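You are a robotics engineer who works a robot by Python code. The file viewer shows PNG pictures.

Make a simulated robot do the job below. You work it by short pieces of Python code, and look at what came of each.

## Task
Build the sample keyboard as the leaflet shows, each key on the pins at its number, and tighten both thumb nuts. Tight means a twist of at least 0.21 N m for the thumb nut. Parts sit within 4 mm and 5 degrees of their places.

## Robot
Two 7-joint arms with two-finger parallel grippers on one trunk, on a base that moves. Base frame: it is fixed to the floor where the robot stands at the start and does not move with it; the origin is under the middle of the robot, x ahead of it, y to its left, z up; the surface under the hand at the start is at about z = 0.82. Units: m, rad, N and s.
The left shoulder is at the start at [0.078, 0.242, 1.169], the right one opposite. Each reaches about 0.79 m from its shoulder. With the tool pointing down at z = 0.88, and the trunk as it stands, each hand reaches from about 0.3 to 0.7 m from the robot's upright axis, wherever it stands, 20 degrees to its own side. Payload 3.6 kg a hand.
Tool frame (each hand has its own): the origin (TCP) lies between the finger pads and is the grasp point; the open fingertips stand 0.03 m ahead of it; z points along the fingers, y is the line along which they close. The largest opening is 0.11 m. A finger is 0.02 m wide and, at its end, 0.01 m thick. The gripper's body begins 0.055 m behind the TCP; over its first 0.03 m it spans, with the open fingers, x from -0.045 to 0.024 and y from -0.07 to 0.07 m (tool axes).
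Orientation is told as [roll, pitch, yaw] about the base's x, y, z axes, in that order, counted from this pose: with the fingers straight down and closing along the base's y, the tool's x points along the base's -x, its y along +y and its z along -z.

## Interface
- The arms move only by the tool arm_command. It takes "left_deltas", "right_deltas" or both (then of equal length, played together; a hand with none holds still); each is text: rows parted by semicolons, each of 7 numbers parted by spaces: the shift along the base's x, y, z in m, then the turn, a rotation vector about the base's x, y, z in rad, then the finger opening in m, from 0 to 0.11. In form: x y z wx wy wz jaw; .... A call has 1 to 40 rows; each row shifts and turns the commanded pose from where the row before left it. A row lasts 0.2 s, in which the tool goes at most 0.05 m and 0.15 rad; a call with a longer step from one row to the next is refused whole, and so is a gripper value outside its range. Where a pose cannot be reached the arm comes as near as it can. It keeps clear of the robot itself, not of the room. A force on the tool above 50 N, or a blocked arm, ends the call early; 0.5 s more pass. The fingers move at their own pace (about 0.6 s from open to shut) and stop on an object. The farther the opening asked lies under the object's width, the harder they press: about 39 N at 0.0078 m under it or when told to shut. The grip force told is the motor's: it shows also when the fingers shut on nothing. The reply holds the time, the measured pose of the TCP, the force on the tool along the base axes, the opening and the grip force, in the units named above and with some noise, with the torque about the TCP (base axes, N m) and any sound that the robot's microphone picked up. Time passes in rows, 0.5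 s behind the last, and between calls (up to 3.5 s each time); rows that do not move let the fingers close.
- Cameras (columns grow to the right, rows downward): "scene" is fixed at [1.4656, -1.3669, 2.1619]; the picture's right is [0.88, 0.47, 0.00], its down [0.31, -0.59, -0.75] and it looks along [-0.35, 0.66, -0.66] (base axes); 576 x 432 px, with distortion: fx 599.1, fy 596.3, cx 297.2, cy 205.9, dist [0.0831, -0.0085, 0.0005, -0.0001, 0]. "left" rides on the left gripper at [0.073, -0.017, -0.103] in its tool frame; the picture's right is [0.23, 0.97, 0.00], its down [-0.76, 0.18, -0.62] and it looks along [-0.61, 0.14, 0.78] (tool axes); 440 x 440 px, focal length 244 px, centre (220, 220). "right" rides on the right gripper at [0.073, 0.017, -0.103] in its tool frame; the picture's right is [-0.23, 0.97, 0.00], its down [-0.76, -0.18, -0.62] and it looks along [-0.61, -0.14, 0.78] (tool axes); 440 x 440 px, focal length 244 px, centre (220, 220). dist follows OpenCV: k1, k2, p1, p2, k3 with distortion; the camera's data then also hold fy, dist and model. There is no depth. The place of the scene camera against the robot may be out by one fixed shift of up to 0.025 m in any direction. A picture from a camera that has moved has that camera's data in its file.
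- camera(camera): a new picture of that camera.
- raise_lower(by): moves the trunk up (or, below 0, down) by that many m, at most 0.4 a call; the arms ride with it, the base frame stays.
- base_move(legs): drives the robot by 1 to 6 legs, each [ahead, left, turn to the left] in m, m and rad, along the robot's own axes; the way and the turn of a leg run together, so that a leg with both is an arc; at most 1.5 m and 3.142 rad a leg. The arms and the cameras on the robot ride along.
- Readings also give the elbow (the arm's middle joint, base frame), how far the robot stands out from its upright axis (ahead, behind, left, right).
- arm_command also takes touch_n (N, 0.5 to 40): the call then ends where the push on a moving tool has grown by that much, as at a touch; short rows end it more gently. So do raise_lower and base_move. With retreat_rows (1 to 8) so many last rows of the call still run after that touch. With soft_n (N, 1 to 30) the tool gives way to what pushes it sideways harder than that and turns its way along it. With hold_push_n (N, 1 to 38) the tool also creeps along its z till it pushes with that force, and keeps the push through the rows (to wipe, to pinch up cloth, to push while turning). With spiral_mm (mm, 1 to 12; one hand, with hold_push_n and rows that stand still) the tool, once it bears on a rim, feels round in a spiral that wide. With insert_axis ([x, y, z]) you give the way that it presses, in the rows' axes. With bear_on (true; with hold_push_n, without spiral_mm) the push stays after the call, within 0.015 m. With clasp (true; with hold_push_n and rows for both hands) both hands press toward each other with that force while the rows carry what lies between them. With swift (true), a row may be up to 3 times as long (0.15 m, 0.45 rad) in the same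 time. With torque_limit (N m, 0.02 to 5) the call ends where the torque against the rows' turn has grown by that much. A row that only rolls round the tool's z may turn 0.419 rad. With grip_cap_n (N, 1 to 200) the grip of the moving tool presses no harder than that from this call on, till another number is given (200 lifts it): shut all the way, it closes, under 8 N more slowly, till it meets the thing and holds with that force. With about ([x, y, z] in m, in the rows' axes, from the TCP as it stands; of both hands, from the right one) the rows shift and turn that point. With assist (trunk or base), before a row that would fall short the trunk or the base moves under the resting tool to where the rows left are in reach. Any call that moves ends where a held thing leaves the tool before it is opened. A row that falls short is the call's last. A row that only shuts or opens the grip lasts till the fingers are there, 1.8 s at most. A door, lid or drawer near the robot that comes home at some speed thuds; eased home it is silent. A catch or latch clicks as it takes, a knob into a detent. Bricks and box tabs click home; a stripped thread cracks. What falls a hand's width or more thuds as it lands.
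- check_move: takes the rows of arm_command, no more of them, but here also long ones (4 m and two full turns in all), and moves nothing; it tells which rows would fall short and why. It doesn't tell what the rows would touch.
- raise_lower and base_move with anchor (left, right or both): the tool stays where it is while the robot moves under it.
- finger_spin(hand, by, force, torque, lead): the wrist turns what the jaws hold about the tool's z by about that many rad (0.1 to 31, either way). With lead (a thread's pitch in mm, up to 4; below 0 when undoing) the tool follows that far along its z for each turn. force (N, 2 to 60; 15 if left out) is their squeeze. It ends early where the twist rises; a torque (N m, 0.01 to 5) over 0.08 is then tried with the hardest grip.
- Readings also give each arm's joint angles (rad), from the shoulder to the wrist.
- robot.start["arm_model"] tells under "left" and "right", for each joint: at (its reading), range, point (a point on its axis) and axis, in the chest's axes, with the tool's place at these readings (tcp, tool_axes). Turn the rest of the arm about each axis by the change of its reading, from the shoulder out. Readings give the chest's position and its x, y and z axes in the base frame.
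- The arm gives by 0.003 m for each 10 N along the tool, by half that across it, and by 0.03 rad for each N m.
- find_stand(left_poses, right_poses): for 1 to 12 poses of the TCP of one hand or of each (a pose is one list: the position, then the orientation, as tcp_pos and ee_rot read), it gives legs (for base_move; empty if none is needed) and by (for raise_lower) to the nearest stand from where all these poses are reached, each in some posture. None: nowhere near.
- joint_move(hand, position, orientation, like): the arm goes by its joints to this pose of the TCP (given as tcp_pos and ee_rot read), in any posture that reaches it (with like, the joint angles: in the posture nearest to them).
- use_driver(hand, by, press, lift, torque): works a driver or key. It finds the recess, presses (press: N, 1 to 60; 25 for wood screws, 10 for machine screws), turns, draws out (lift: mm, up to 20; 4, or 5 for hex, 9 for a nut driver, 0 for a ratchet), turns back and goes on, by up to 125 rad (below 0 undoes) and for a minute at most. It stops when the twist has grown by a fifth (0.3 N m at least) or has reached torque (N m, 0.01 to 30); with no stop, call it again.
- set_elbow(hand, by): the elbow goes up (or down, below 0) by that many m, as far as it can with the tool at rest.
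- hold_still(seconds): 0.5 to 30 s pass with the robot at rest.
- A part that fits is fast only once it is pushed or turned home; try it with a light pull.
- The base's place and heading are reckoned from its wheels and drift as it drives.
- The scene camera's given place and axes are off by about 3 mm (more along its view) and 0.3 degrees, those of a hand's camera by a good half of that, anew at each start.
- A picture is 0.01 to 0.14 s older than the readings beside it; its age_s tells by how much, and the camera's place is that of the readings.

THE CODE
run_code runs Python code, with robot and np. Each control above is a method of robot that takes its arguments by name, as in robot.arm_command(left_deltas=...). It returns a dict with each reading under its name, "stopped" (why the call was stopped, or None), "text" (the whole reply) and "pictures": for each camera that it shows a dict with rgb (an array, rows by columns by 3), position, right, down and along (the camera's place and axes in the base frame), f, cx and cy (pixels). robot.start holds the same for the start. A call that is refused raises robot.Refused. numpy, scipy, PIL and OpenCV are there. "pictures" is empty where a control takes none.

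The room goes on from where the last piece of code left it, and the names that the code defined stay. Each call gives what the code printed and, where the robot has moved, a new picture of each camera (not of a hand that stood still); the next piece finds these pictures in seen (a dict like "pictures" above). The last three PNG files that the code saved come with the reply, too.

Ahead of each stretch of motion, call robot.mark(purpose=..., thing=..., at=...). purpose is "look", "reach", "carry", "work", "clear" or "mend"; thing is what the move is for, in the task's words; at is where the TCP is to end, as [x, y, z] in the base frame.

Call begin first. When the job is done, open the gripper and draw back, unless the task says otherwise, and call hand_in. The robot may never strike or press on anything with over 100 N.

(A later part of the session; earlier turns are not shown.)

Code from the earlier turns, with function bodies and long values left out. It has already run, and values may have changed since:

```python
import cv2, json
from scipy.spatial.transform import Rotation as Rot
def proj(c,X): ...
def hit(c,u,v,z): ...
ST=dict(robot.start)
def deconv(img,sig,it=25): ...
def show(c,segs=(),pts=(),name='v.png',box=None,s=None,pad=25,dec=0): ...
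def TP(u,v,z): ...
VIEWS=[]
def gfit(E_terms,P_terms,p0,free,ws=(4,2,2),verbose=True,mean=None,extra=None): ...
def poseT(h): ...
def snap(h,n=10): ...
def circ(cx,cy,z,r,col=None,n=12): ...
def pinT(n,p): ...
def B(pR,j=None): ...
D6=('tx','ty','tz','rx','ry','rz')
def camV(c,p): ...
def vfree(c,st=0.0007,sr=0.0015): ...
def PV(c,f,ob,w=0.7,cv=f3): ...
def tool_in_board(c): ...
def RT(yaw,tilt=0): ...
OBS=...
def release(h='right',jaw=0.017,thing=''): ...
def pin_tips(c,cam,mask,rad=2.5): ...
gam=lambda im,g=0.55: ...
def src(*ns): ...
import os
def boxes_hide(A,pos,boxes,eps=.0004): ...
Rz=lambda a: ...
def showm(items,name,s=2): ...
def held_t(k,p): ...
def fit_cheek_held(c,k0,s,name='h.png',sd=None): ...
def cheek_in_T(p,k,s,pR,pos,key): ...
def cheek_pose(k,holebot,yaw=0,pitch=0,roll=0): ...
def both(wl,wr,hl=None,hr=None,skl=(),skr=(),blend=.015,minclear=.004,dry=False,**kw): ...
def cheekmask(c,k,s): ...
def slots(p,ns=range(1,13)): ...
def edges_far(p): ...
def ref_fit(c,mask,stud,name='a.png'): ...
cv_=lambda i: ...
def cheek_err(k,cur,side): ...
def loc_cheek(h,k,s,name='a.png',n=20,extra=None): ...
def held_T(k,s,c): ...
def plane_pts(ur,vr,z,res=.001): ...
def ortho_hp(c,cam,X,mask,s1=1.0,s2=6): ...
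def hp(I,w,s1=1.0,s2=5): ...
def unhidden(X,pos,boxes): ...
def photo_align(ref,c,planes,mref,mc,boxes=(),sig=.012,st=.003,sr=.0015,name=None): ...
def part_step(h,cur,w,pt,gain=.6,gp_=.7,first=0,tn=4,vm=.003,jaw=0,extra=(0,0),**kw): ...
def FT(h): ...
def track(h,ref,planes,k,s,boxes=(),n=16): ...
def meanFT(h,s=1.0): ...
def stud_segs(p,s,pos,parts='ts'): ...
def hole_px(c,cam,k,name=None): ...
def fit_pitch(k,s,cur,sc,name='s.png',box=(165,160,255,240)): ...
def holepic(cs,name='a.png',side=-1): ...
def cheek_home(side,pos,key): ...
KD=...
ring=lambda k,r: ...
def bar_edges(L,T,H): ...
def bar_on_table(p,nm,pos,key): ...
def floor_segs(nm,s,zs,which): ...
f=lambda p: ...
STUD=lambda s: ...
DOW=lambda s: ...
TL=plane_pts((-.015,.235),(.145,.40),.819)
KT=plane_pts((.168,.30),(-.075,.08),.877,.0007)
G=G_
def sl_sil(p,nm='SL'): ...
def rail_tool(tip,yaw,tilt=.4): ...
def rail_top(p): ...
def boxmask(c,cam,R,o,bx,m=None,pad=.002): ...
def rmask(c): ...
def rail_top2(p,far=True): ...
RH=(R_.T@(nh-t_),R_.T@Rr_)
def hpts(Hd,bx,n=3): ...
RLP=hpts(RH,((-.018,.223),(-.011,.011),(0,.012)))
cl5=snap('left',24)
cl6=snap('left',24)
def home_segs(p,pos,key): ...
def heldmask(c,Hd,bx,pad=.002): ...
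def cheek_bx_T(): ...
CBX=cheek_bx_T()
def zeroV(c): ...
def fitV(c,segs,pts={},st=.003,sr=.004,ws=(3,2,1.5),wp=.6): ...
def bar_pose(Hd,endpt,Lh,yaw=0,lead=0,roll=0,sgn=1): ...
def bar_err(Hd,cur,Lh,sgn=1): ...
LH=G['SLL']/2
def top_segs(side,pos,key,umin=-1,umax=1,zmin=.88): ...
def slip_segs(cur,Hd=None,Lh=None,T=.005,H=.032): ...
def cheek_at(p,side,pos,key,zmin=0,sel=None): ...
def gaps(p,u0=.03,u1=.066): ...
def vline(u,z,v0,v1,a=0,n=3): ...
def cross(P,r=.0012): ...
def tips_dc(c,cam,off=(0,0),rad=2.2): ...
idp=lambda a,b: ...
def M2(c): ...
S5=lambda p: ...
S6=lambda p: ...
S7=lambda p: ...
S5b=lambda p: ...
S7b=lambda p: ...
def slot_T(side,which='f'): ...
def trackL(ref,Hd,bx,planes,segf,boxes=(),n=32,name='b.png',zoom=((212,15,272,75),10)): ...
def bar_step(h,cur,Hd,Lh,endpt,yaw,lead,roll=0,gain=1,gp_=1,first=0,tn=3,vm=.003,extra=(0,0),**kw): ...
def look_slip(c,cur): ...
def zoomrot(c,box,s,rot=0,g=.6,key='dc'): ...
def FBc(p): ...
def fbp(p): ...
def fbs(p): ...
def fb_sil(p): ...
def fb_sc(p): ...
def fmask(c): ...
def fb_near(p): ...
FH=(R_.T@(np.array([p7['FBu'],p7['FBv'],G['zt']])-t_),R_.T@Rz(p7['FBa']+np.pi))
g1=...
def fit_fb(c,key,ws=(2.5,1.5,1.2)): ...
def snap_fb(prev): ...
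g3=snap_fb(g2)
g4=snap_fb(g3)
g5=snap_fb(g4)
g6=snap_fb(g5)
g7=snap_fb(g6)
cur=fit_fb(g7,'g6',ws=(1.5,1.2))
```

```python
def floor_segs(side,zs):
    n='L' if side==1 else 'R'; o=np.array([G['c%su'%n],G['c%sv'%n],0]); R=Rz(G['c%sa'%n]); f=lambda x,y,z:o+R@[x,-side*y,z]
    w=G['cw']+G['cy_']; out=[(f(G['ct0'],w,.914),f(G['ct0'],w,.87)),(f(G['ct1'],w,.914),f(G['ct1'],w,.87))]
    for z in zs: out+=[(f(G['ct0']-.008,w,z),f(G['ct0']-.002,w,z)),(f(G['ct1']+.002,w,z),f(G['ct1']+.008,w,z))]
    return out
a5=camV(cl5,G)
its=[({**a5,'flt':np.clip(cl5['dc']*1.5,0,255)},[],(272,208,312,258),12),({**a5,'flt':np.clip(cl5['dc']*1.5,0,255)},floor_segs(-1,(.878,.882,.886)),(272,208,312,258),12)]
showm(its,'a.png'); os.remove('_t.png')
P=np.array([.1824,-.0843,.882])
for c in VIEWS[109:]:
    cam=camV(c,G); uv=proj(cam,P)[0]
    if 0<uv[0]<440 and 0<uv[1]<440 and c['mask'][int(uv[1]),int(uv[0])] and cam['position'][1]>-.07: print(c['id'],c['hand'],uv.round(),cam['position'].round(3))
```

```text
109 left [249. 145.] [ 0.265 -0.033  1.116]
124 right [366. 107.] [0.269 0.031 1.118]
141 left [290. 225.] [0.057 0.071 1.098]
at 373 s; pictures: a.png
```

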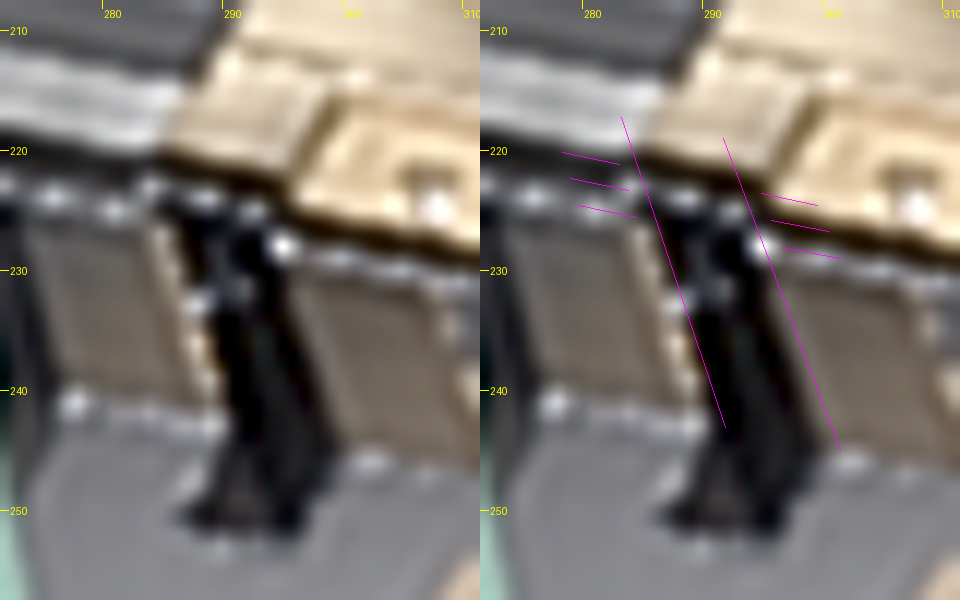

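```python
release('left',jaw=.02,thing='name board')
g8=snap('left',16); g8['dc']=deconv(g8['flt'],1.0,12).astype(float)
OBS['fall']=({'u':.1822,'v':0,'a':0},(-.006,.006),(-.097,.097),(.87,.929))
def rail_pose(nh,yaw=0,lead=0,roll=0):
    """tool pose that puts the bottom of the near hole at nh; the rail runs toward -v; lead>0 lifts the far end"""
    Rb=Rz(-np.pi/2+yaw)@Rot.from_euler('xy',[roll,-lead]).as_matrix(); R=Rb@RH[1].T; return np.array(nh)-R@RH[0],R
def rail_err(cur,D=.2046):
    Rb=cur[1]@RH[1]; a=cur[0]+cur[1]@RH[0]; b=a+Rb@[D,0,0]; e=Rot.from_matrix(Rz(np.pi/2)@Rb).as_euler('xyz')
    print('near hole',(a*1000).round(2),'far hole',(b*1000).round(2),'roll,lead,yaw',(e*[1000,-1000,1000]).round(1)); return a,b
wh=rail_pose((*STUD(1),.9147+.012),lead=.03); print(wh[0],STUD(1),STUD(-1))
pl,Rl=poseT('left'); pr,Rr=poseT('right')
wl=[B((pl+[0,0,.05],Rl),.022),B(((.14,.2,1.05),RT(-1.4,.2)),.035),B(((.07,.37,1.13),RT(-1.2,0)),.045)]
wr=[B(((.27,-.2,.995),RT(-1.05,.4)),0),B((wh[0]+[0,-.03,.025],wh[1]),0),B(wh,0)]
both(wl,wr,hr=RLP,dry=True,skl=('fall',))
for k,v in ST.items():
    if 'stands' in k or 'out' in k: print(k,v)
```

```text
gap 0.0199 F [0.2, -0.4, -0.6]
view 162
[0.26028099 0.0416084  0.96116817] [0.26035 0.1018 ] [ 0.2608 -0.1023]
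clear(mm,row): {'hand-pins': (41, 1), 'hand-keys': (39, 1), 'hand-CLb': (36, 1)}
clear(mm,row): {'hand-leaf': (45, 12), 'hand-studR': (45, 8), 'hand-pins': (47, 12), 'hand-keys': (41, 12), 'hand-fall': (50, 12), 'held-studL': (17, 12), 'held-studR': (21, 12), 'held-pins': (48, 12), 'held-keys': (39, 12), 'held-CR': (46, 12), 'held-CRb': (48, 12), 'held-CL': (40, 12), 'held-CLb': (46, 12), 'held-fall': (49, 6)}
12 every row is in reach
NOT MOVED
stands out [0.546, 0.318, 0.357, 0.574]
left joints allow a turn about the tool's z of [3.142, -3.665]
right joints allow a turn about the tool's z of [5.585, -1.047]
at 374 s; pictures: scene, left
```

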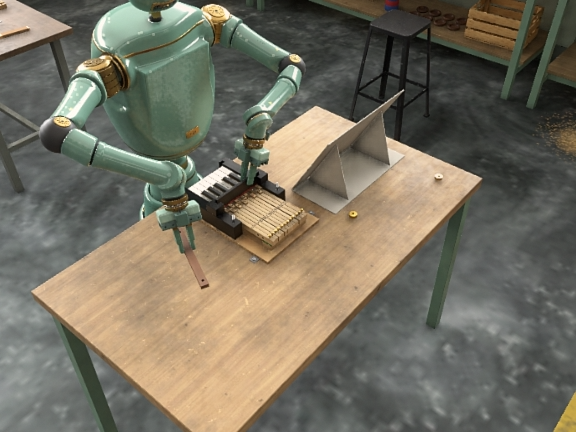

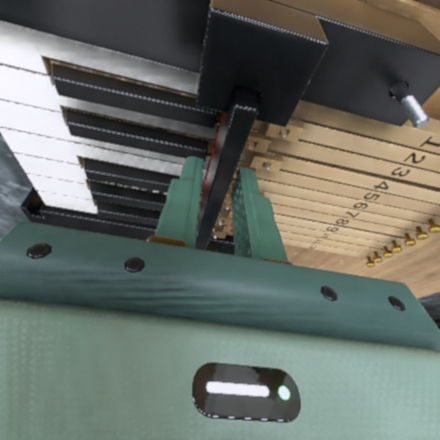

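```python
robot.mark(purpose='carry',thing='stop rail',at=TP(*rail_pose((*STUD(1),.886))[0]).tolist())
r=both(wl,wr,hr=RLP,skl=('fall',))
rlb2=((-.018,.223),(-.011,.011),(0,.0121))
h1=snap('right',16); h1['mask2']=heldmask(h1,RH,rlb2); FT('right'); zeroV(h1)
lv=snap('left',16)
a=camV(h1,G); show({**a,'rgb':gam(h1['flt'],.6)},cheek_at(G,1,a['position'],'h1')+cheek_at(G,-1,a['position'],'h1')+circ(*STUD(1),G['sz'],.003),[pinT(i,G) for i in range(1,13)],name='a.png',box=(0,0,440,280),s=3)
```

```text
clear(mm,row): {'hand-pins': (41, 1), 'hand-keys': (39, 1), 'hand-CLb': (36, 1)}
clear(mm,row): {'hand-leaf': (45, 12), 'hand-studR': (45, 8), 'hand-pins': (47, 12), 'hand-keys': (41, 12), 'hand-fall': (50, 12), 'held-studL': (17, 12), 'held-studR': (21, 12), 'held-pins': (48, 12), 'held-keys': (39, 12), 'held-CR': (46, 12), 'held-CRb': (48, 12), 'held-CL': (40, 12), 'held-CLb': (46, 12), 'held-fall': (49, 6)}
12 every row is in reach
left t 377.0 pos [0.5645, 0.2851, 1.1294] rot [0.0, 0.0, -1.555] F [0.0, 0.0, -0.5] T [0.01, 0.0, 0.02] gap 0.0447 grip 0.1 stopped: None
    left joints allow a turn about the tool's z of: [4.014, -2.793] | right joints allow a turn about the tool's z of: [4.363, -1.92] | stops so far: 1, the hardest at 63 N
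right t 377.0 pos [0.6333, -0.0851, 0.9614] rot [0.002, -0.434, -1.911] F [0.2, 0.4, -0.2] T [0.01, -0.04, -0.02] gap 0.0204 grip 39.4 stopped: None
    left joints allow a turn about the tool's z of: [4.014, -2.793] | right joints allow a turn about the tool's z of: [4.363, -1.92] | stops so far: 1, the hardest at 63 N
elbow [-0.09  0.6   1.28] arm axis to leaflet 0.403 q [1.995, 1.267, -1.641, 2.351, 2.506, -2.063, 0.553]
elbow [ 0.12 -0.11  1.23] arm axis to leaflet 0.157 q [1.646, -0.077, -1.967, 1.058, -2.218, 1.97, -1.061]
view 163
force [ 0.1  0.4 -0.2] torque [ 0.02 -0.03 -0.02]
view 164
at 377 s; pictures: scene, right, left, a.png
```

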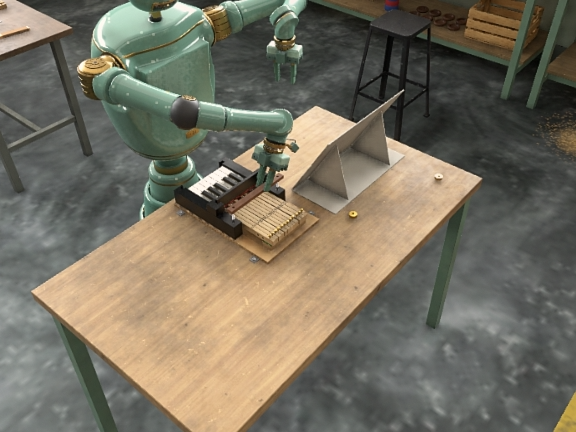

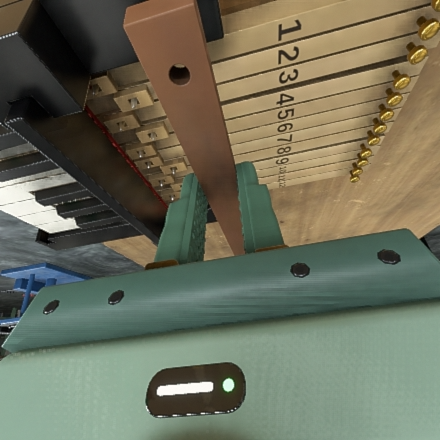

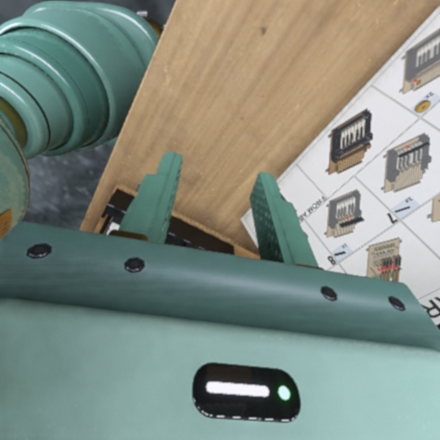

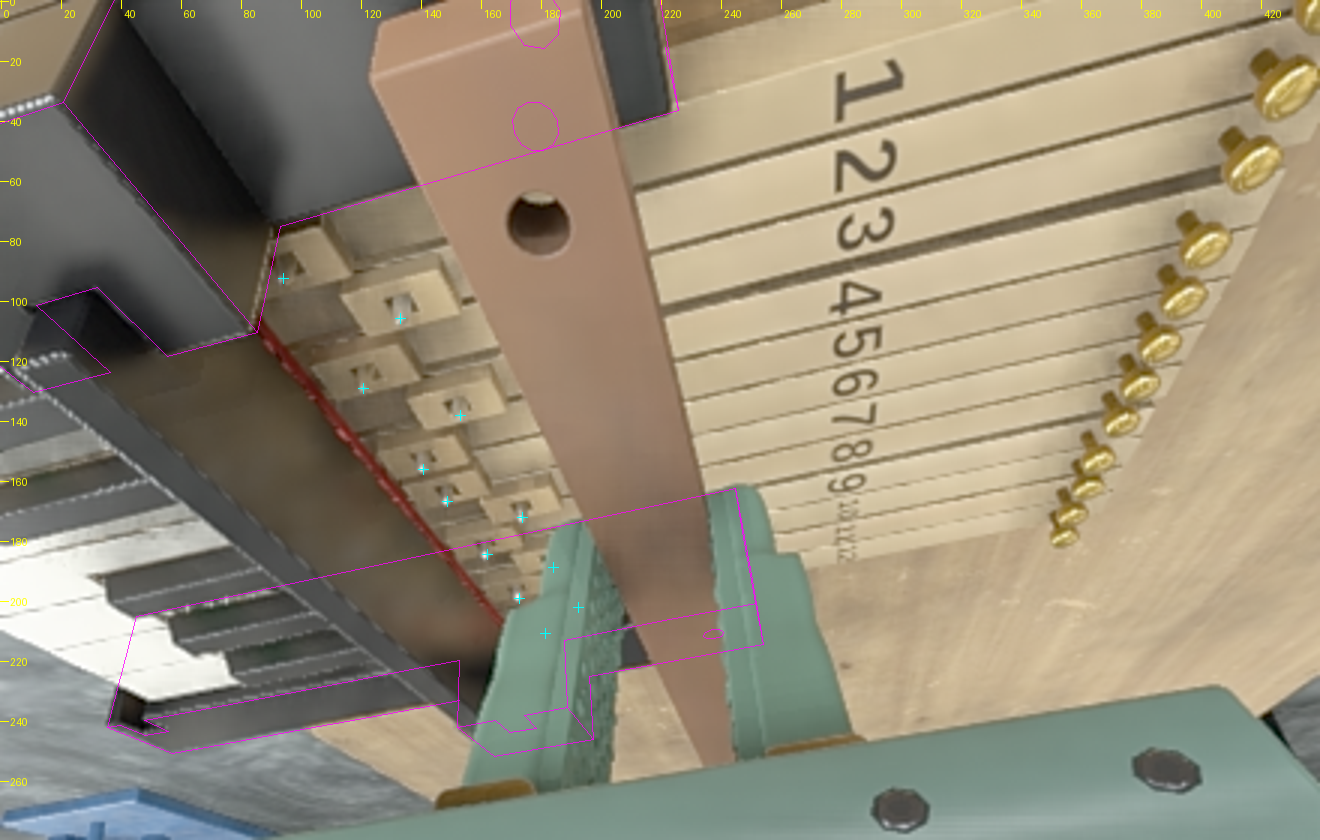

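```python
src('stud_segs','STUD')
FBX=[((.176,.189),(-.097,.097),(.88,.929))]
def occl_mask(c,cam,boxes):
    m=c['mask2'].copy()
    for b in boxes:
        for y0 in np.linspace(b[1][0],b[1][1],9)[:-1]:
            P_=np.array([(x,y,z) for x in b[0] for y in(y0,y0+(b[1][1]-b[1][0])/8) for z in b[2]]); uv=proj(cam,P_)
            if np.abs(uv).max()<3000: cv2.fillConvexPoly(m,cv2.convexHull(uv.astype(np.float32)).round().astype(np.int32),0)
    return m
def fit_rl(c,key,ws=(2.5,1.5,1.2),name='a.png'):
    a=camV(c,G); pos=a['position']
    sg=[s for s in cheek_at(G,1,pos,key,.88)+cheek_at(G,-1,pos,key,.88) if np.linalg.norm(s[1]-s[0])>.0035]
    sg=[s for s in sg if not boxes_hide(np.array([(s[0]+s[1])/2]),pos,FBX)[0]]
    tp=pin_tips(c,a,c['mask2'],rad=2.5)
    a=fitV(c,sg,tp,st=.002,sr=.005,ws=ws,wp=.6); print({k:(np.array(v)-proj(a,pinT(k,G))[0]).round(1).tolist() for k,v in tp.items()})
    cur=tool_in_board(c); rail_err(cur)
    if name: show({**a,'rgb':gam(c['flt'],.6)},sg,[pinT(i,G) for i in tp],name=name,box=(0,0,440,280),s=3)
    return cur
cur=fit_rl(h1,'h1')
its=[]
for c_,sd,hw in((g1,1,22),(g7,1,26),(cl6,1,16),(cl5,-1,16)):
    a=camV(c_,G); uv=proj(a,np.array([*STUD(sd),.908]))[0].astype(int); uv[0]=min(uv[0],440-hw)
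    its.append(({**a,'flt':c_['dc']},circ(*STUD(sd),G['sz']-.0005,.003,n=16)+circ(*STUD(sd),.8965,.003,n=16),(uv[0]-hw,uv[1]-hw,uv[0]+hw,uv[1]+hw),int(190/hw)))
showm(its,'b.png'); os.remove('_t.png')
```

```text
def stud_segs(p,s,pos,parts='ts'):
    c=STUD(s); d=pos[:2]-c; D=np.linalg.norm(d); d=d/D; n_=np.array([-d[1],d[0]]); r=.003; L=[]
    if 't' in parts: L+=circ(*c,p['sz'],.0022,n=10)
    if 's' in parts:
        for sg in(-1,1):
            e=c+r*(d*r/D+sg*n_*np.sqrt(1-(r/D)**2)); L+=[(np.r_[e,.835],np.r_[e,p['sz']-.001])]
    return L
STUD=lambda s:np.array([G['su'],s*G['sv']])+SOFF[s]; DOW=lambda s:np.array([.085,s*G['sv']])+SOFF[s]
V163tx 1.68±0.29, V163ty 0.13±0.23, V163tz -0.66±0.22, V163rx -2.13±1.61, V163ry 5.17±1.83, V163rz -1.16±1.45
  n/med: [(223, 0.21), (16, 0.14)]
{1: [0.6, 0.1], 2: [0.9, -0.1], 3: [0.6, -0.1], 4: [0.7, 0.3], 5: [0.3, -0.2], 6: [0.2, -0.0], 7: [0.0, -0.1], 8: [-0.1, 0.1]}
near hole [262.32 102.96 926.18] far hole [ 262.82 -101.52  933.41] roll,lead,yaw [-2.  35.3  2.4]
at 377 s; pictures: a.png, b.png
```

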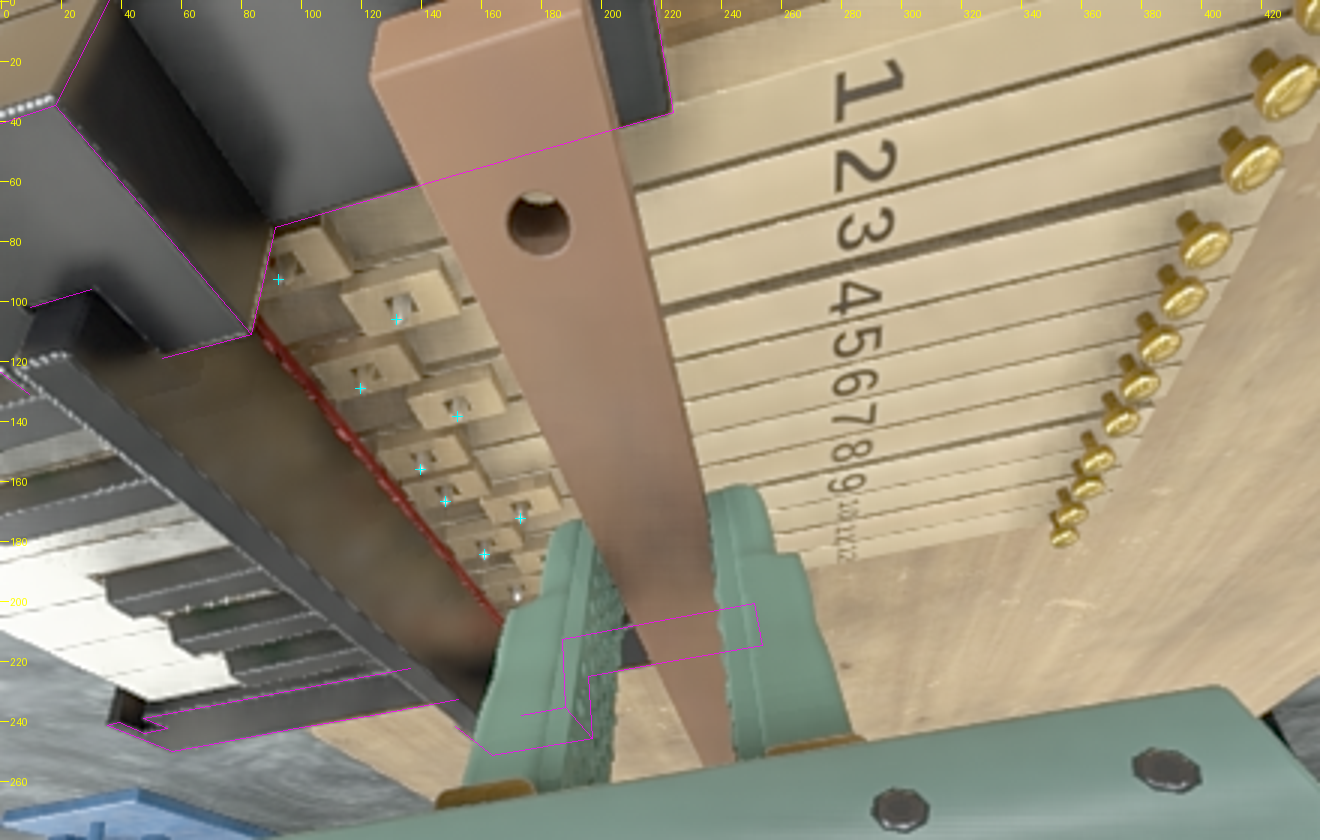

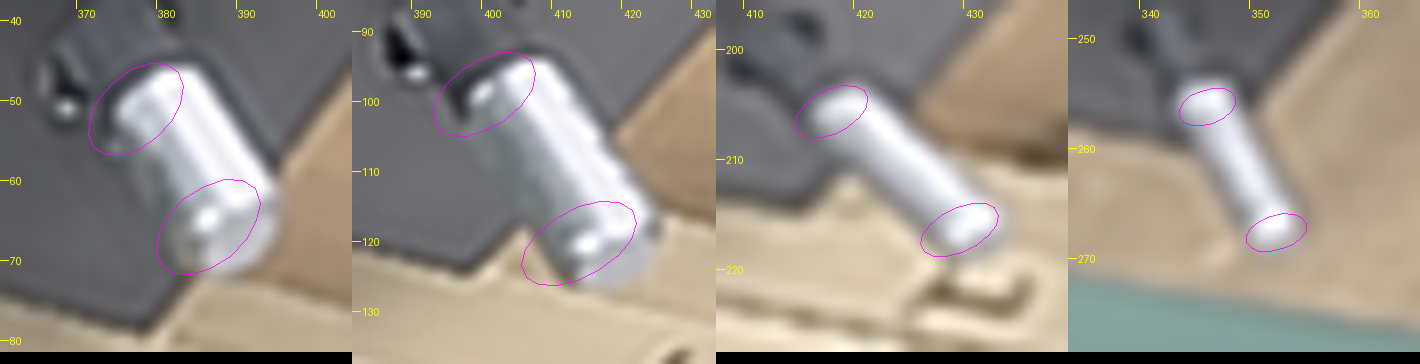

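```python
PS=[np.array([*STUD(s),.9147]) for s in(1,-1)]
for c in VIEWS[112:134]:
    cam=camV(c,G); out=[]
    for P in PS:
        uv=proj(cam,P)[0]; out.append(uv.round().tolist() if 5<uv[0]<435 and 5<uv[1]<435 and c['mask'][int(uv[1]),int(uv[0])] else None)
    if any(out): print(c['id'],c['hand'],out,cam['position'].round(3))
its=[]
for i,sd,hw in((133,1,24),(132,1,24),(124,-1,24),(123,-1,24)):
    c_=VIEWS[i]; a=camV(c_,G); uv=proj(a,np.array([*STUD(sd),.908]))[0].astype(int); uv=np.clip(uv,hw,440-hw)
    its.append((a,circ(*STUD(sd),G['sz'],.0022,n=16)+circ(*STUD(sd),.8965,.003,n=16),(uv[0]-hw,uv[1]-hw,uv[0]+hw,uv[1]+hw),int(190/hw)))
showm(its,'b.png'); os.remove('_t.png')
```

```text
112 left [None, [247.0, 17.0]] [ 0.253 -0.088  1.093]
113 left [None, [250.0, 16.0]] [ 0.253 -0.087  1.081]
114 left [None, [252.0, 11.0]] [ 0.252 -0.087  1.079]
115 left [None, [251.0, 13.0]] [ 0.257 -0.088  1.082]
116 left [None, [251.0, 12.0]] [ 0.256 -0.088  1.082]
117 left [None, [254.0, 9.0]] [ 0.256 -0.087  1.07 ]
118 left [None, [264.0, 9.0]] [ 0.256 -0.087  1.035]
119 left [None, [273.0, 10.0]] [ 0.257 -0.087  1.012]
120 left [None, [274.0, 10.0]] [ 0.257 -0.086  1.012]
124 right [[127.0, 69.0], None] [0.269 0.031 1.118]
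126 right [[190.0, 24.0], None] [0.256 0.084 1.106]
127 right [[188.0, 20.0], None] [0.254 0.085 1.087]
128 right [[188.0, 24.0], None] [0.258 0.087 1.085]
129 right [[186.0, 24.0], None] [0.257 0.086 1.079]
130 right [[175.0, 22.0], None] [0.256 0.085 1.041]
131 right [[168.0, 26.0], None] [0.257 0.086 1.017]
132 right [[168.0, 25.0], None] [0.257 0.086 1.017]
133 right [[171.0, 21.0], None] [0.256 0.086 1.016]
at 377 s; pictures: b.png
```

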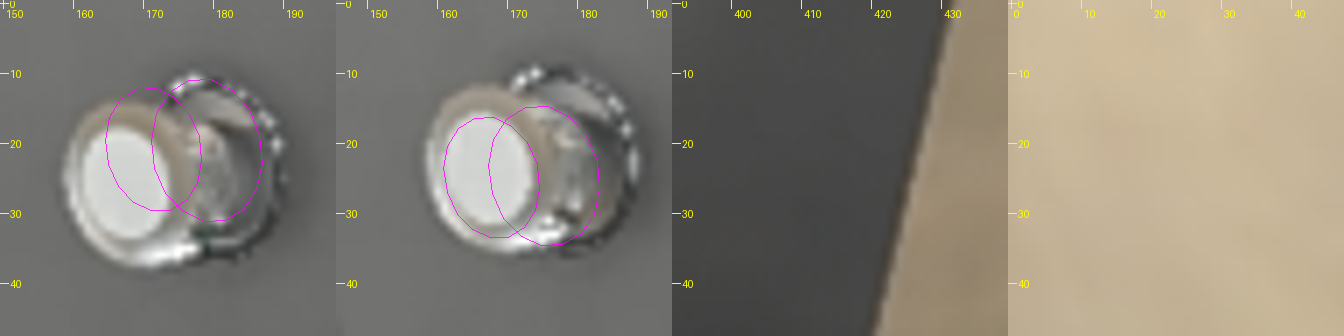

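```python
v133=VIEWS[133]; v133['mask2']=v133['mask'].copy(); v132=VIEWS[132]
for j,a_ in enumerate(D6): G['V133'+a_]=G['V132'+a_]
G.update(photo_align(v132,v133,[TL,KT],v132['mask2'],cheekmask(v133,KD,-1),[]))
a=camV(v133,G); print('by photo',hit(a,167.5,25.7,.9147)*1000, hit(camV(v132,G),166.7,23.7,.9147)*1000)
keep={k:G[k] for k in vfree(v133)}
pos=a['position']; sg=[s for s in cheek_at(G,1,pos,'v133',.88) if np.linalg.norm(s[1]-s[0])>.0035]
tp=pin_tips(v133,a,v133['mask2'],rad=2.5); print({k:(np.array(v)-proj(a,pinT(k,G))[0]).round(1).tolist() for k,v in tp.items()})
show({**a,'rgb':gam(v133['flt'],.6)},sg,[pinT(i,G) for i in tp],name='a.png',box=(110,0,440,260),s=4)
fr=vfree(v133,.002,.004); cb={**v133,'mask':v133['mask2']}
p=gfit([(lambda p:camV(cb,p),lambda p:sg,.3)],[PV(v133,pinT,tp,.6,idp)],G,fr,ws=(2,1.5),mean={k:0 for k in fr})
print('by edges',hit(camV(v133,p),167.5,25.7,.9147)*1000)
```

```text
photo [ 1.41 -1.91 -1.    0.67 -0.11 -0.2 ] ± [0.05 0.02 0.05 0.16 0.32 0.17] n [23200, 13854] ncc [0.98, 0.98]
by photo [260.84024591 101.80954505 914.7       ] [260.74739811 102.02954546 914.7       ]
{1: [0.4, -0.1], 2: [0.1, -0.5], 3: [0.4, -0.5], 4: [0.1, -0.6], 5: [0.4, -0.4], 6: [0.1, -0.6]}
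V133tx -0.11±0.36, V133ty -1.26±0.37, V133tz -0.91±0.23, V133rx -1.58±2.65, V133ry -8.31±2.87, V133rz 5.12±1.41
  n/med: [(258, 0.28), (12, 0.21)]
by edges [260.06574307 102.2667186  914.7       ]
at 377 s; pictures: a.png
```

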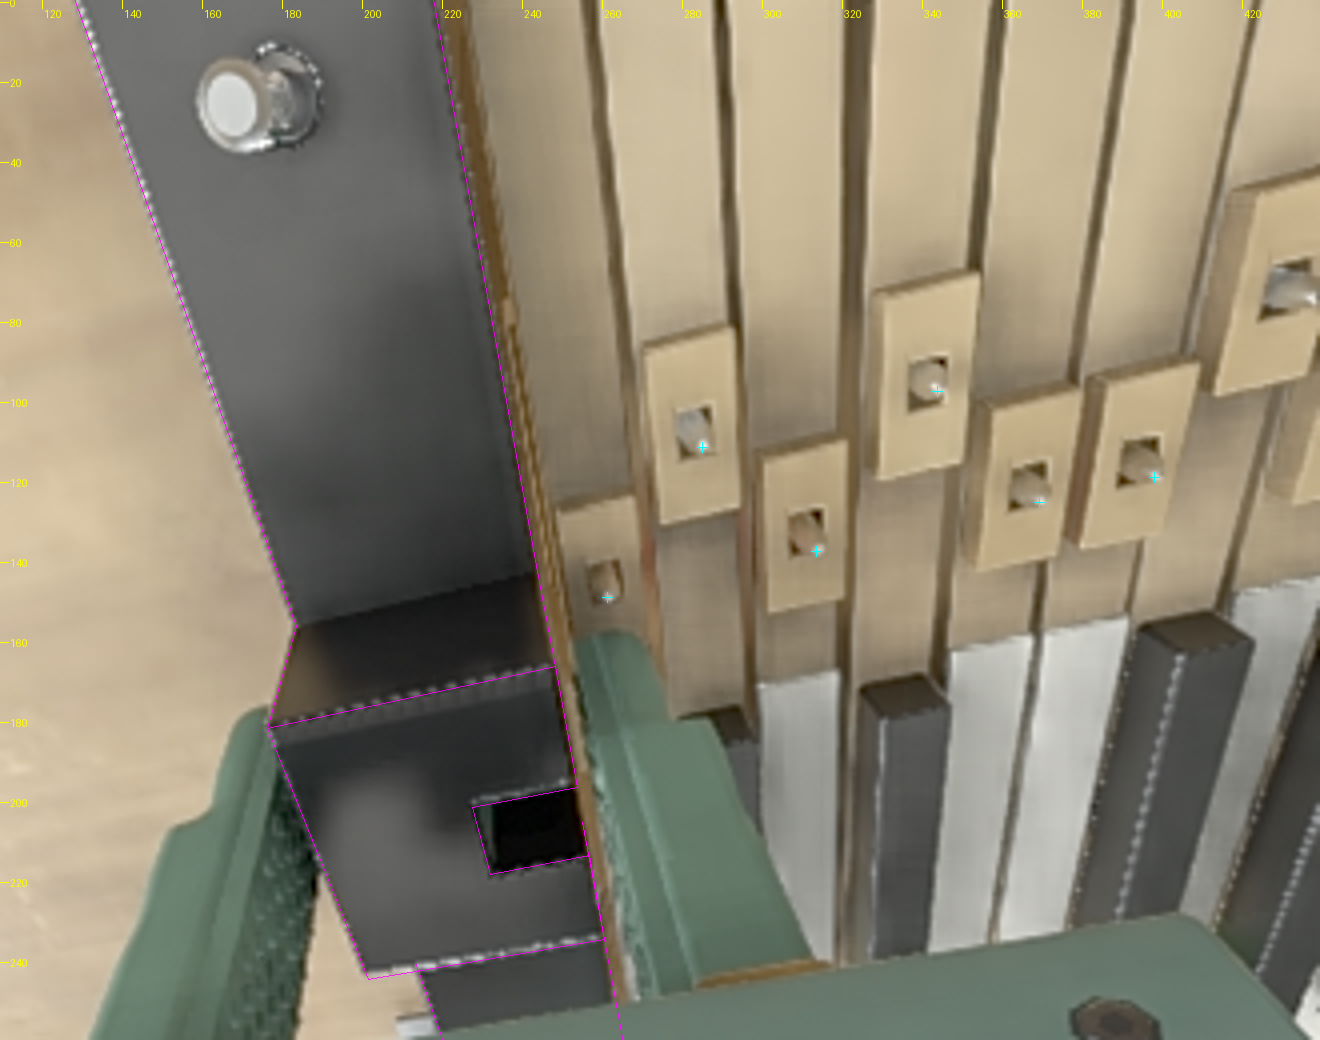

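```python
G.update(keep); SL_=np.array([.2607,.1020]); SR_=np.array([.2608,-.1023])
KN=plane_pts((.228,.375),(-.082,.083),.876,.0008); KBt=plane_pts((.19,.228),(-.082,.083),.881,.0006)
def rail_step(cur,nh,yaw=0,lead=.03,roll=0,**kw): return part_step('right',cur,rail_pose(nh,yaw,lead,roll),RH[0],**kw)
def snap_rl(ref,key):
    c=snap('right',16); c['mask2']=heldmask(c,RH,rlb2); FT('right')
    for j,a_ in enumerate(D6): G['V%d'%c['id']+a_]=G['V%d'%ref['id']+a_] if j<3 else 0.
    G.update(photo_align(ref,c,[KN,KBt],ref['mask2'],c['mask2'],CBX+FBX,st=.003,sr=.004)); c1=tool_in_board(c); rail_err(c1); keep={k:G[k] for k in vfree(c)}
    c2=fit_rl(c,key,ws=(1.5,1.2),name=None)
    for k in keep: G[k]=(G[k]+keep[k])/2
    return c,tool_in_board(c)
def look_hole(cs):
    its=[]
    for c in cs:
        a=camV(c,G); its.append((a,circ(*SL_,G['sz'],.0022,n=16),(160,50,200,95),12))
    showm(its,'b.png'); os.remove('_t.png')
r=rail_step(cur,(*SL_,.9178),lead=.035,gain=.5,gp_=.75,first=-.003,tn=2.5,vm=.003)
h2,cur=snap_rl(h1,'h1'); look_hole([h2])
```

```text
right t 378.0 pos [0.6331, -0.0866, 0.9522] rot [0.003, -0.435, -1.916] F [-0.1, 0.3, 0.6] T [0.0, -0.03, -0.02] gap 0.0204 grip 38.8 stopped: None
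    right joints allow a turn about the tool's z of: [4.189, -1.92] | stops so far: 1, the hardest at 63 N
view 165
force [-0.2  0.2  0.6] torque [ 0.01 -0.03 -0.02]
photo [ 1.39  0.64  0.95 -1.29  2.78 -2.99] ± [0.05 0.02 0.03 0.13 0.17 0.15] n [20585, 9219] ncc [0.99, 0.93]
near hole [261.63 102.34 917.58] far hole [ 260.49 -102.16  924.47] roll,lead,yaw [-0.8 33.6 -5.6]
V165tx 1.84±0.28, V165ty 0.72±0.22, V165tz 0.55±0.18, V165rx -3.61±1.57, V165ry 4.74±1.83, V165rz -4.59±1.57
  n/med: [(227, 0.22), (14, 0.26)]
{1: [0.7, 0.7], 2: [1.1, 0.2], 3: [0.7, 0.2], 4: [0.7, 0.2], 5: [0.3, -0.1], 6: [0.1, 0.1], 8: [0.3, -0.1]}
near hole [261.81 102.22 917.33] far hole [ 260.35 -102.26  924.69] roll,lead,yaw [-2.8 36.  -7.2]
at 378 s; pictures: scene, right, b.png
```

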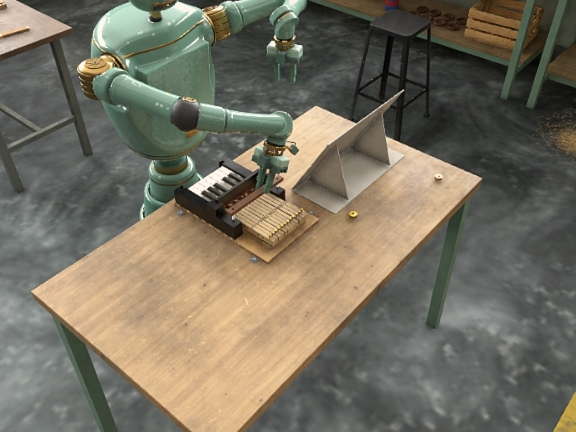

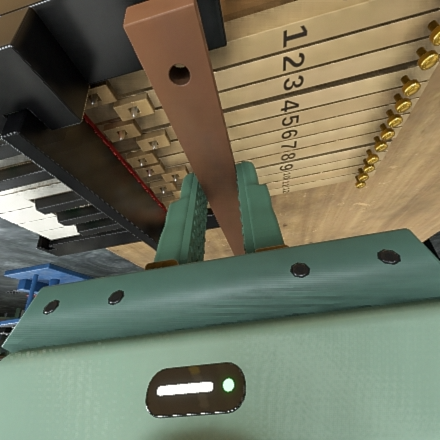

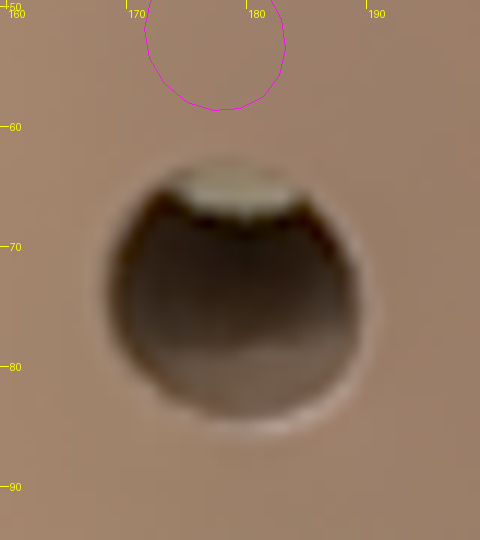

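```python
r=rail_step(cur,(*SL_,.9112),lead=.035,gain=.6,gp_=.8,first=-.0005,tn=2.5,vm=.0015)
h3,cur=snap_rl(h1,'h1'); look_hole([h2,h3])
```

```text
right t 379.8 pos [0.6321, -0.0853, 0.9472] rot [0.007, -0.433, -1.916] F [1.7, -0.5, -2.6] T [-0.04, 0.0, -0.12] gap 0.0204 grip 39.4 stopped: stopped in row 5 (right hand): the force on the tool changed by as much as was asked; the commanded pose now lies on the row's line, as far along as the tool got
    right joints allow a turn about the tool's z of: [4.189, -1.92] | stops so far: 1, the hardest at 63 N | stopped in row 5 (right hand): the force on the tool changed by as much as was asked; the commanded pose now lies on the row's line, as far along as the tool got
view 166
force [ 1.8  0.1 -2.6] torque [-0.04 -0.01 -0.12]
photo [ 0.9  -0.66 -1.39  0.02  2.9  -2.53] ± [0.05 0.02 0.03 0.14 0.19 0.16] n [20314, 8833] ncc [0.99, 0.9]
near hole [260.88 101.88 911.71] far hole [ 260.02 -102.6   918.4 ] roll,lead,yaw [ 4.  32.7 -4.2]
V166tx 1.13±0.27, V166ty -0.58±0.22, V166tz -1.56±0.17, V166rx -2.18±1.59, V166ry 3.85±1.83, V166rz -3.33±1.72
  n/med: [(243, 0.31), (12, 0.18)]
{1: [1.0, -0.2], 2: [0.9, 0.1], 3: [0.8, -0.0], 4: [0.9, -0.1], 5: [0.5, 0.0], 6: [0.1, 0.2]}
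near hole [260.97 101.76 911.66] far hole [ 259.95 -102.71  918.8 ] roll,lead,yaw [ 3.  34.9 -5. ]
at 380 s; pictures: scene, right, b.png
```

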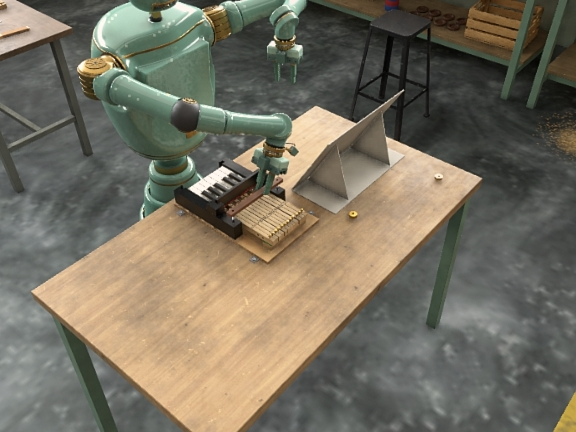

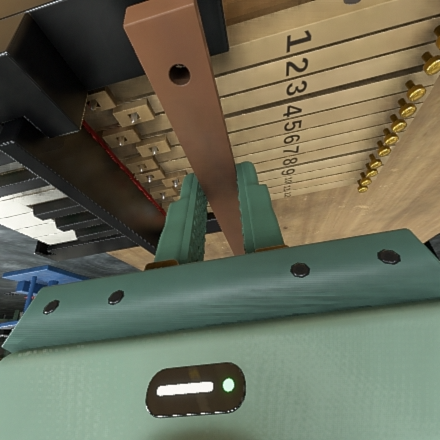

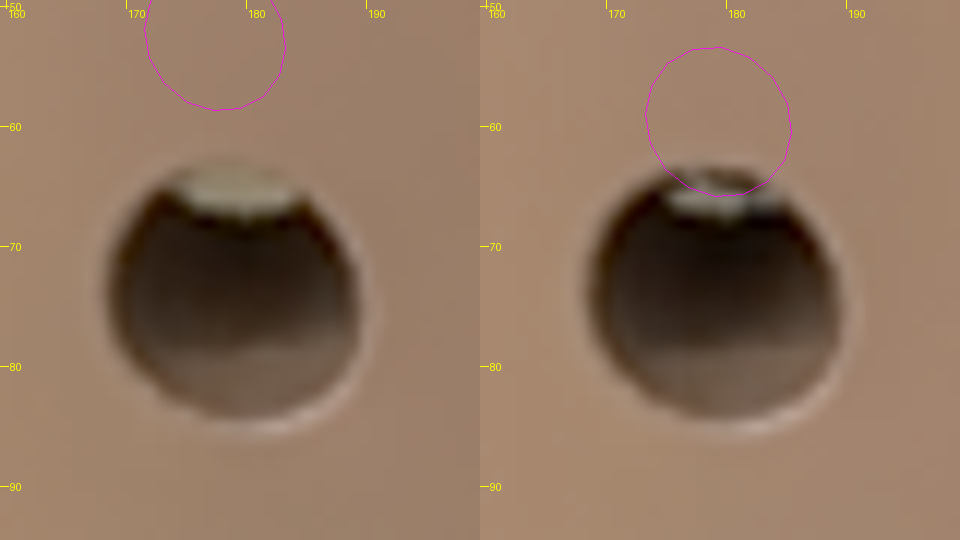

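```python
SL_=np.array([.2615,.1021]); SR_=np.array([.2614,-.1024])
r=rail_step(cur,(*SL_,.9098),yaw=0,lead=.033,gain=.8,gp_=.9,first=-.0006,tn=3.5,vm=.0015)
h4,cur=snap_rl(h1,'h1'); look_hole([h3,h4])
```

```text
right t 380.5 pos [0.633, -0.085, 0.9443] rot [0.004, -0.43, -1.913] F [-0.1, 0.4, 0.7] T [0.03, 0.0, 0.0] gap 0.0204 grip 39.4 stopped: None
    right joints allow a turn about the tool's z of: [4.189, -1.92] | stops so far: 1, the hardest at 63 N
view 167
force [-0.2  0.3  0.7] torque [0.03 0.01 0.  ]
photo [ 1.96 -1.45  1.41  3.32  0.1  -2.08] ± [0.05 0.02 0.04 0.15 0.21 0.18] n [20179, 8407] ncc [0.99, 0.89]
near hole [260.58 102.21 910.99] far hole [ 260.89 -102.31  916.8 ] roll,lead,yaw [ 4.2 28.3  1.5]
V167tx 2.85±0.29, V167ty -1.20±0.23, V167tz 0.53±0.17, V167rx -2.37±1.62, V167ry 3.12±1.91, V167rz -5.42±1.84
  n/med: [(232, 0.27), (12, 0.69)]
{1: [2.0, 1.1], 2: [0.8, 0.8], 3: [1.1, -0.2], 4: [0.9, 0.1], 5: [0.6, 0.0], 6: [0.4, -0.0]}
near hole [261.   101.95 910.45] far hole [ 260.65 -102.53  917.42] roll,lead,yaw [ 1.1 34.  -1.7]
at 381 s; pictures: scene, b.png
```

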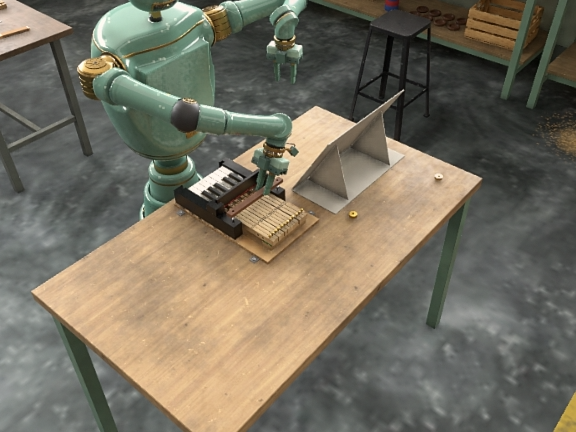

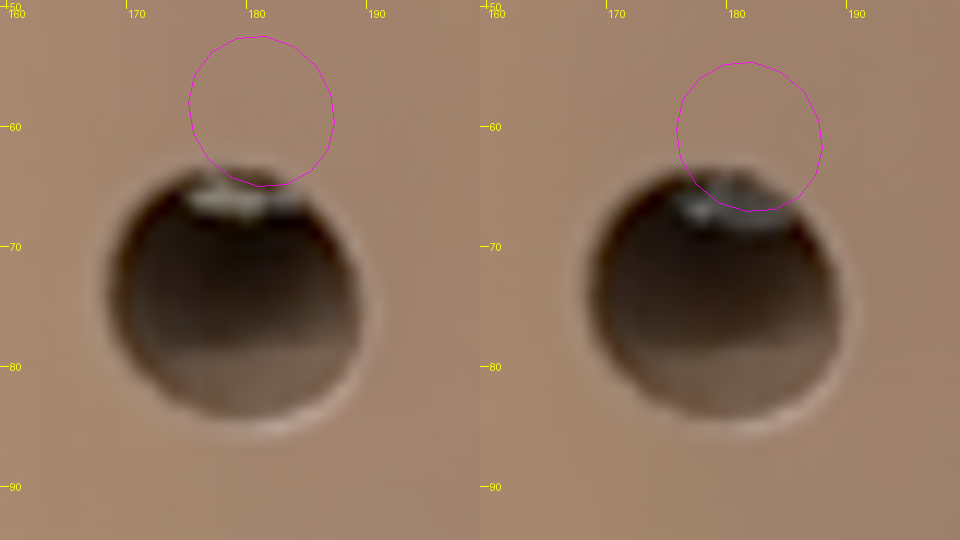

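```python
r=rail_step(cur,(*SL_,.9055),yaw=0,lead=.025,gain=.5,gp_=.7,first=-.0005,tn=2.5,vm=.0012)
h5,cur=snap_rl(h1,'h1'); look_hole([h4,h5])
```

```text
right t 382.0 pos [0.6319, -0.0848, 0.9404] rot [-0.006, -0.427, -1.91] F [-1.0, 0.0, 0.5] T [-0.01, 0.08, -0.22] gap 0.0204 grip 39.1 stopped: None
    right joints allow a turn about the tool's z of: [4.189, -1.92] | stops so far: 1, the hardest at 63 N
view 168
force [-0.9 -0.3  0.5] torque [-0.04  0.07 -0.22]
photo [ 3.02 -0.46 -0.81 -0.78  1.63 -7.14] ± [0.05 0.02 0.03 0.14 0.18 0.16] n [19954, 8254] ncc [0.99, 0.88]
near hole [261.6  102.03 906.14] far hole [ 260.89 -102.5   911.53] roll,lead,yaw [-6.3 26.3 -3.5]
V168tx 3.16±0.25, V168ty -0.43±0.21, V168tz -1.03±0.15, V168rx -2.13±1.55, V168ry 3.47±1.74, V168rz -5.56±1.68
  n/med: [(269, 0.29), (12, 0.65)]
{1: [1.0, 1.0], 2: [1.3, 0.0], 3: [0.9, 0.3], 4: [0.9, 0.3], 5: [0.6, -0.1], 6: [0.7, 0.2]}
near hole [261.64 101.9  906.03] far hole [ 261.26 -102.62  911.69] roll,lead,yaw [-8.1 27.6 -1.8]
at 382 s; pictures: scene, right, b.png
```

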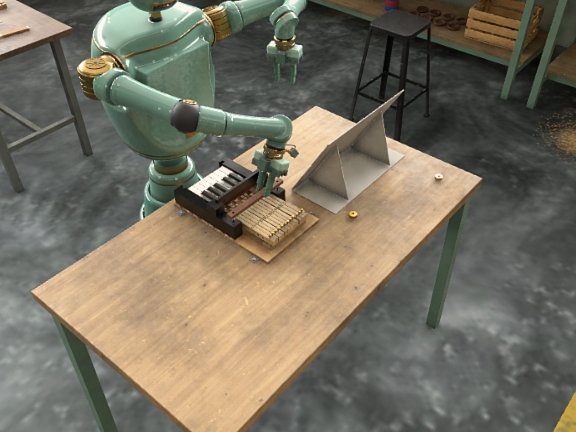

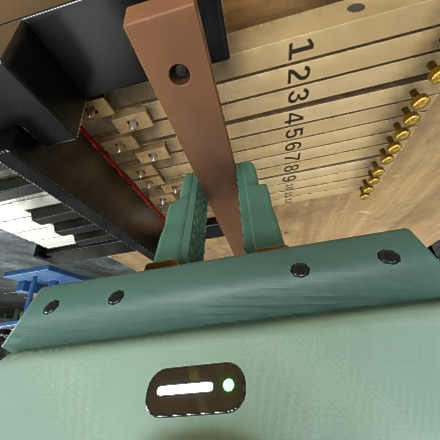

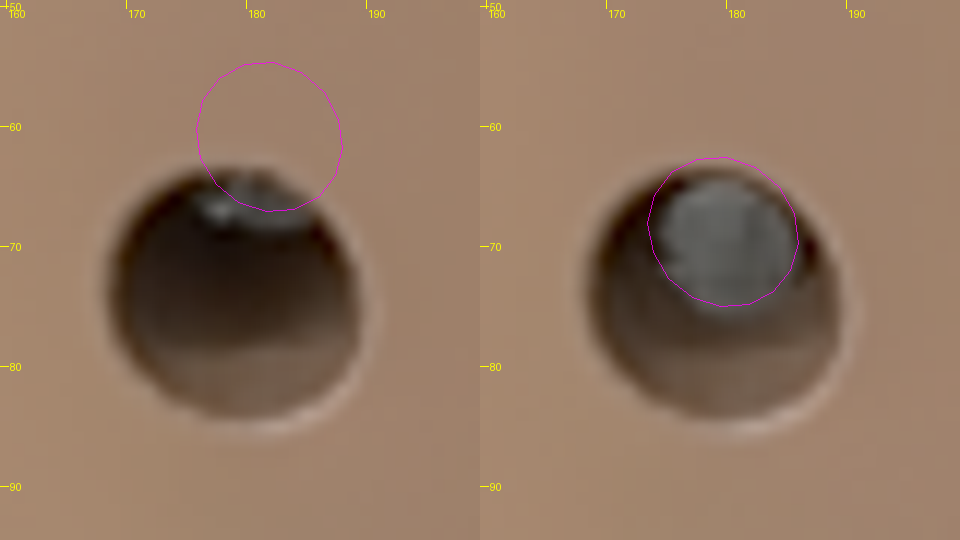

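```python
SL_=np.array([.26165,.1018]); SR_=np.array([.2603,-.1026])
r=rail_step(cur,(*SL_,.8985),yaw=-.0066,lead=.018,gain=.7,gp_=.7,first=-.001,tn=3,vm=.002)
h6,cur=snap_rl(h1,'h1'); look_hole([h5,h6])
```

```text
right t 383.3 pos [0.6329, -0.0867, 0.9327] rot [0.002, -0.424, -1.913] F [-1.9, -1.7, 1.0] T [-0.04, 0.06, -0.06] gap 0.0204 grip 38.6 stopped: None
    right joints allow a turn about the tool's z of: [4.189, -1.92] | stops so far: 1, the hardest at 63 N
view 169
force [-1.2 -2.2  1. ] torque [-0.06  0.04 -0.06]
photo [ 1.8   0.12 -0.5  -0.35  2.14 -4.31] ± [0.05 0.02 0.03 0.14 0.2  0.18] n [19271, 7745] ncc [0.98, 0.85]
near hole [261.61 101.87 898.43] far hole [ 260.9  -102.69  903.21] roll,lead,yaw [-1.1 23.3 -3.5]
V169tx 1.97±0.26, V169ty 0.30±0.21, V169tz -0.59±0.14, V169rx -2.43±1.66, V169ry 4.66±1.83, V169rz -2.78±1.73
  n/med: [(264, 0.28), (12, 0.48)]
{1: [0.6, 1.5], 2: [1.4, 0.5], 3: [0.7, 0.4], 4: [1.0, 0.5], 5: [0.4, 0.4], 6: [0.5, -0.1]}
near hole [261.61 101.82 898.48] far hole [ 261.23 -102.72  903.68] roll,lead,yaw [-3.6 25.4 -1.9]
at 383 s; pictures: scene, right, b.png
```

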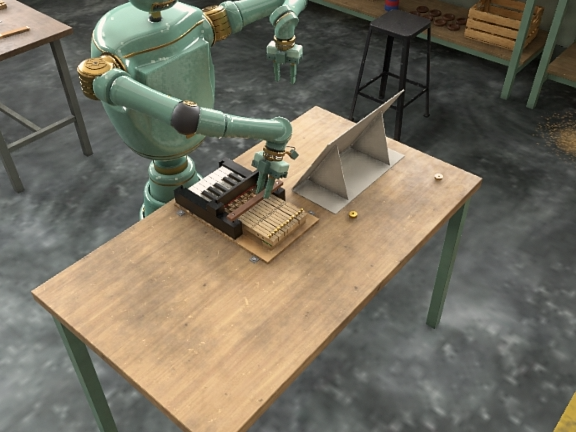

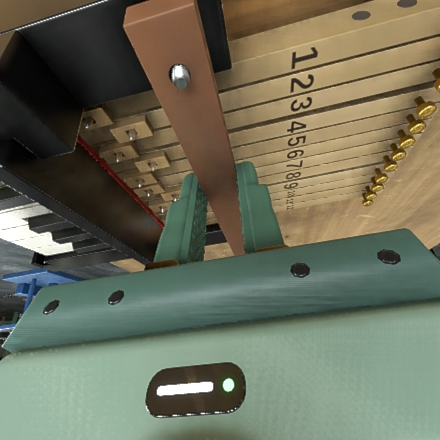

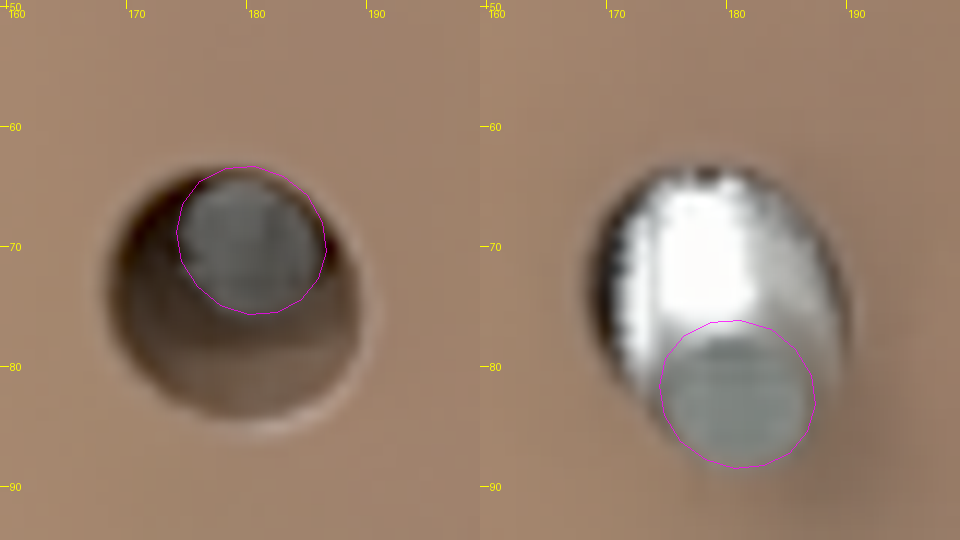

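```python
r=rail_step(cur,(.2614,.1014,.8925),yaw=-.005,lead=.008,gain=.7,gp_=1,first=-.0003,tn=3.5,vm=.0012)
h7,cur=snap_rl(h1,'h1'); look_hole([h6,h7])
```

```text
right t 385.0 pos [0.6317, -0.0874, 0.9254] rot [0.003, -0.409, -1.913] F [1.4, -0.2, -0.1] T [0.01, -0.03, -0.05] gap 0.0204 grip 38.9 stopped: None
    right joints allow a turn about the tool's z of: [4.189, -2.094] | stops so far: 1, the hardest at 63 N
view 170
force [ 1.4  0.3 -0.1] torque [ 0.02 -0.02 -0.05]
photo [ 0.5   0.33 -0.57 -2.09  1.02 -3.06] ± [0.05 0.02 0.03 0.15 0.2  0.18] n [18593, 7235] ncc [0.98, 0.84]
near hole [260.94 101.51 891.89] far hole [ 260.65 -103.08  894.01] roll,lead,yaw [ 1.9 10.3 -1.5]
V170tx 0.96±0.32, V170ty 0.65±0.23, V170tz -0.78±0.14, V170rx -6.65±1.88, V170ry 4.48±2.40, V170rz -3.84±1.93
  n/med: [(261, 0.27), (12, 0.43)]
{1: [1.2, -0.1], 2: [0.9, 0.7], 3: [0.9, 0.3], 4: [0.9, 0.4], 5: [0.4, 0.5], 6: [0.4, 0.2]}
near hole [261.02 101.4  891.96] far hole [ 260.57 -103.18  895.02] roll,lead,yaw [-1.5 14.9 -2.2]
at 385 s; pictures: scene, right, b.png
```

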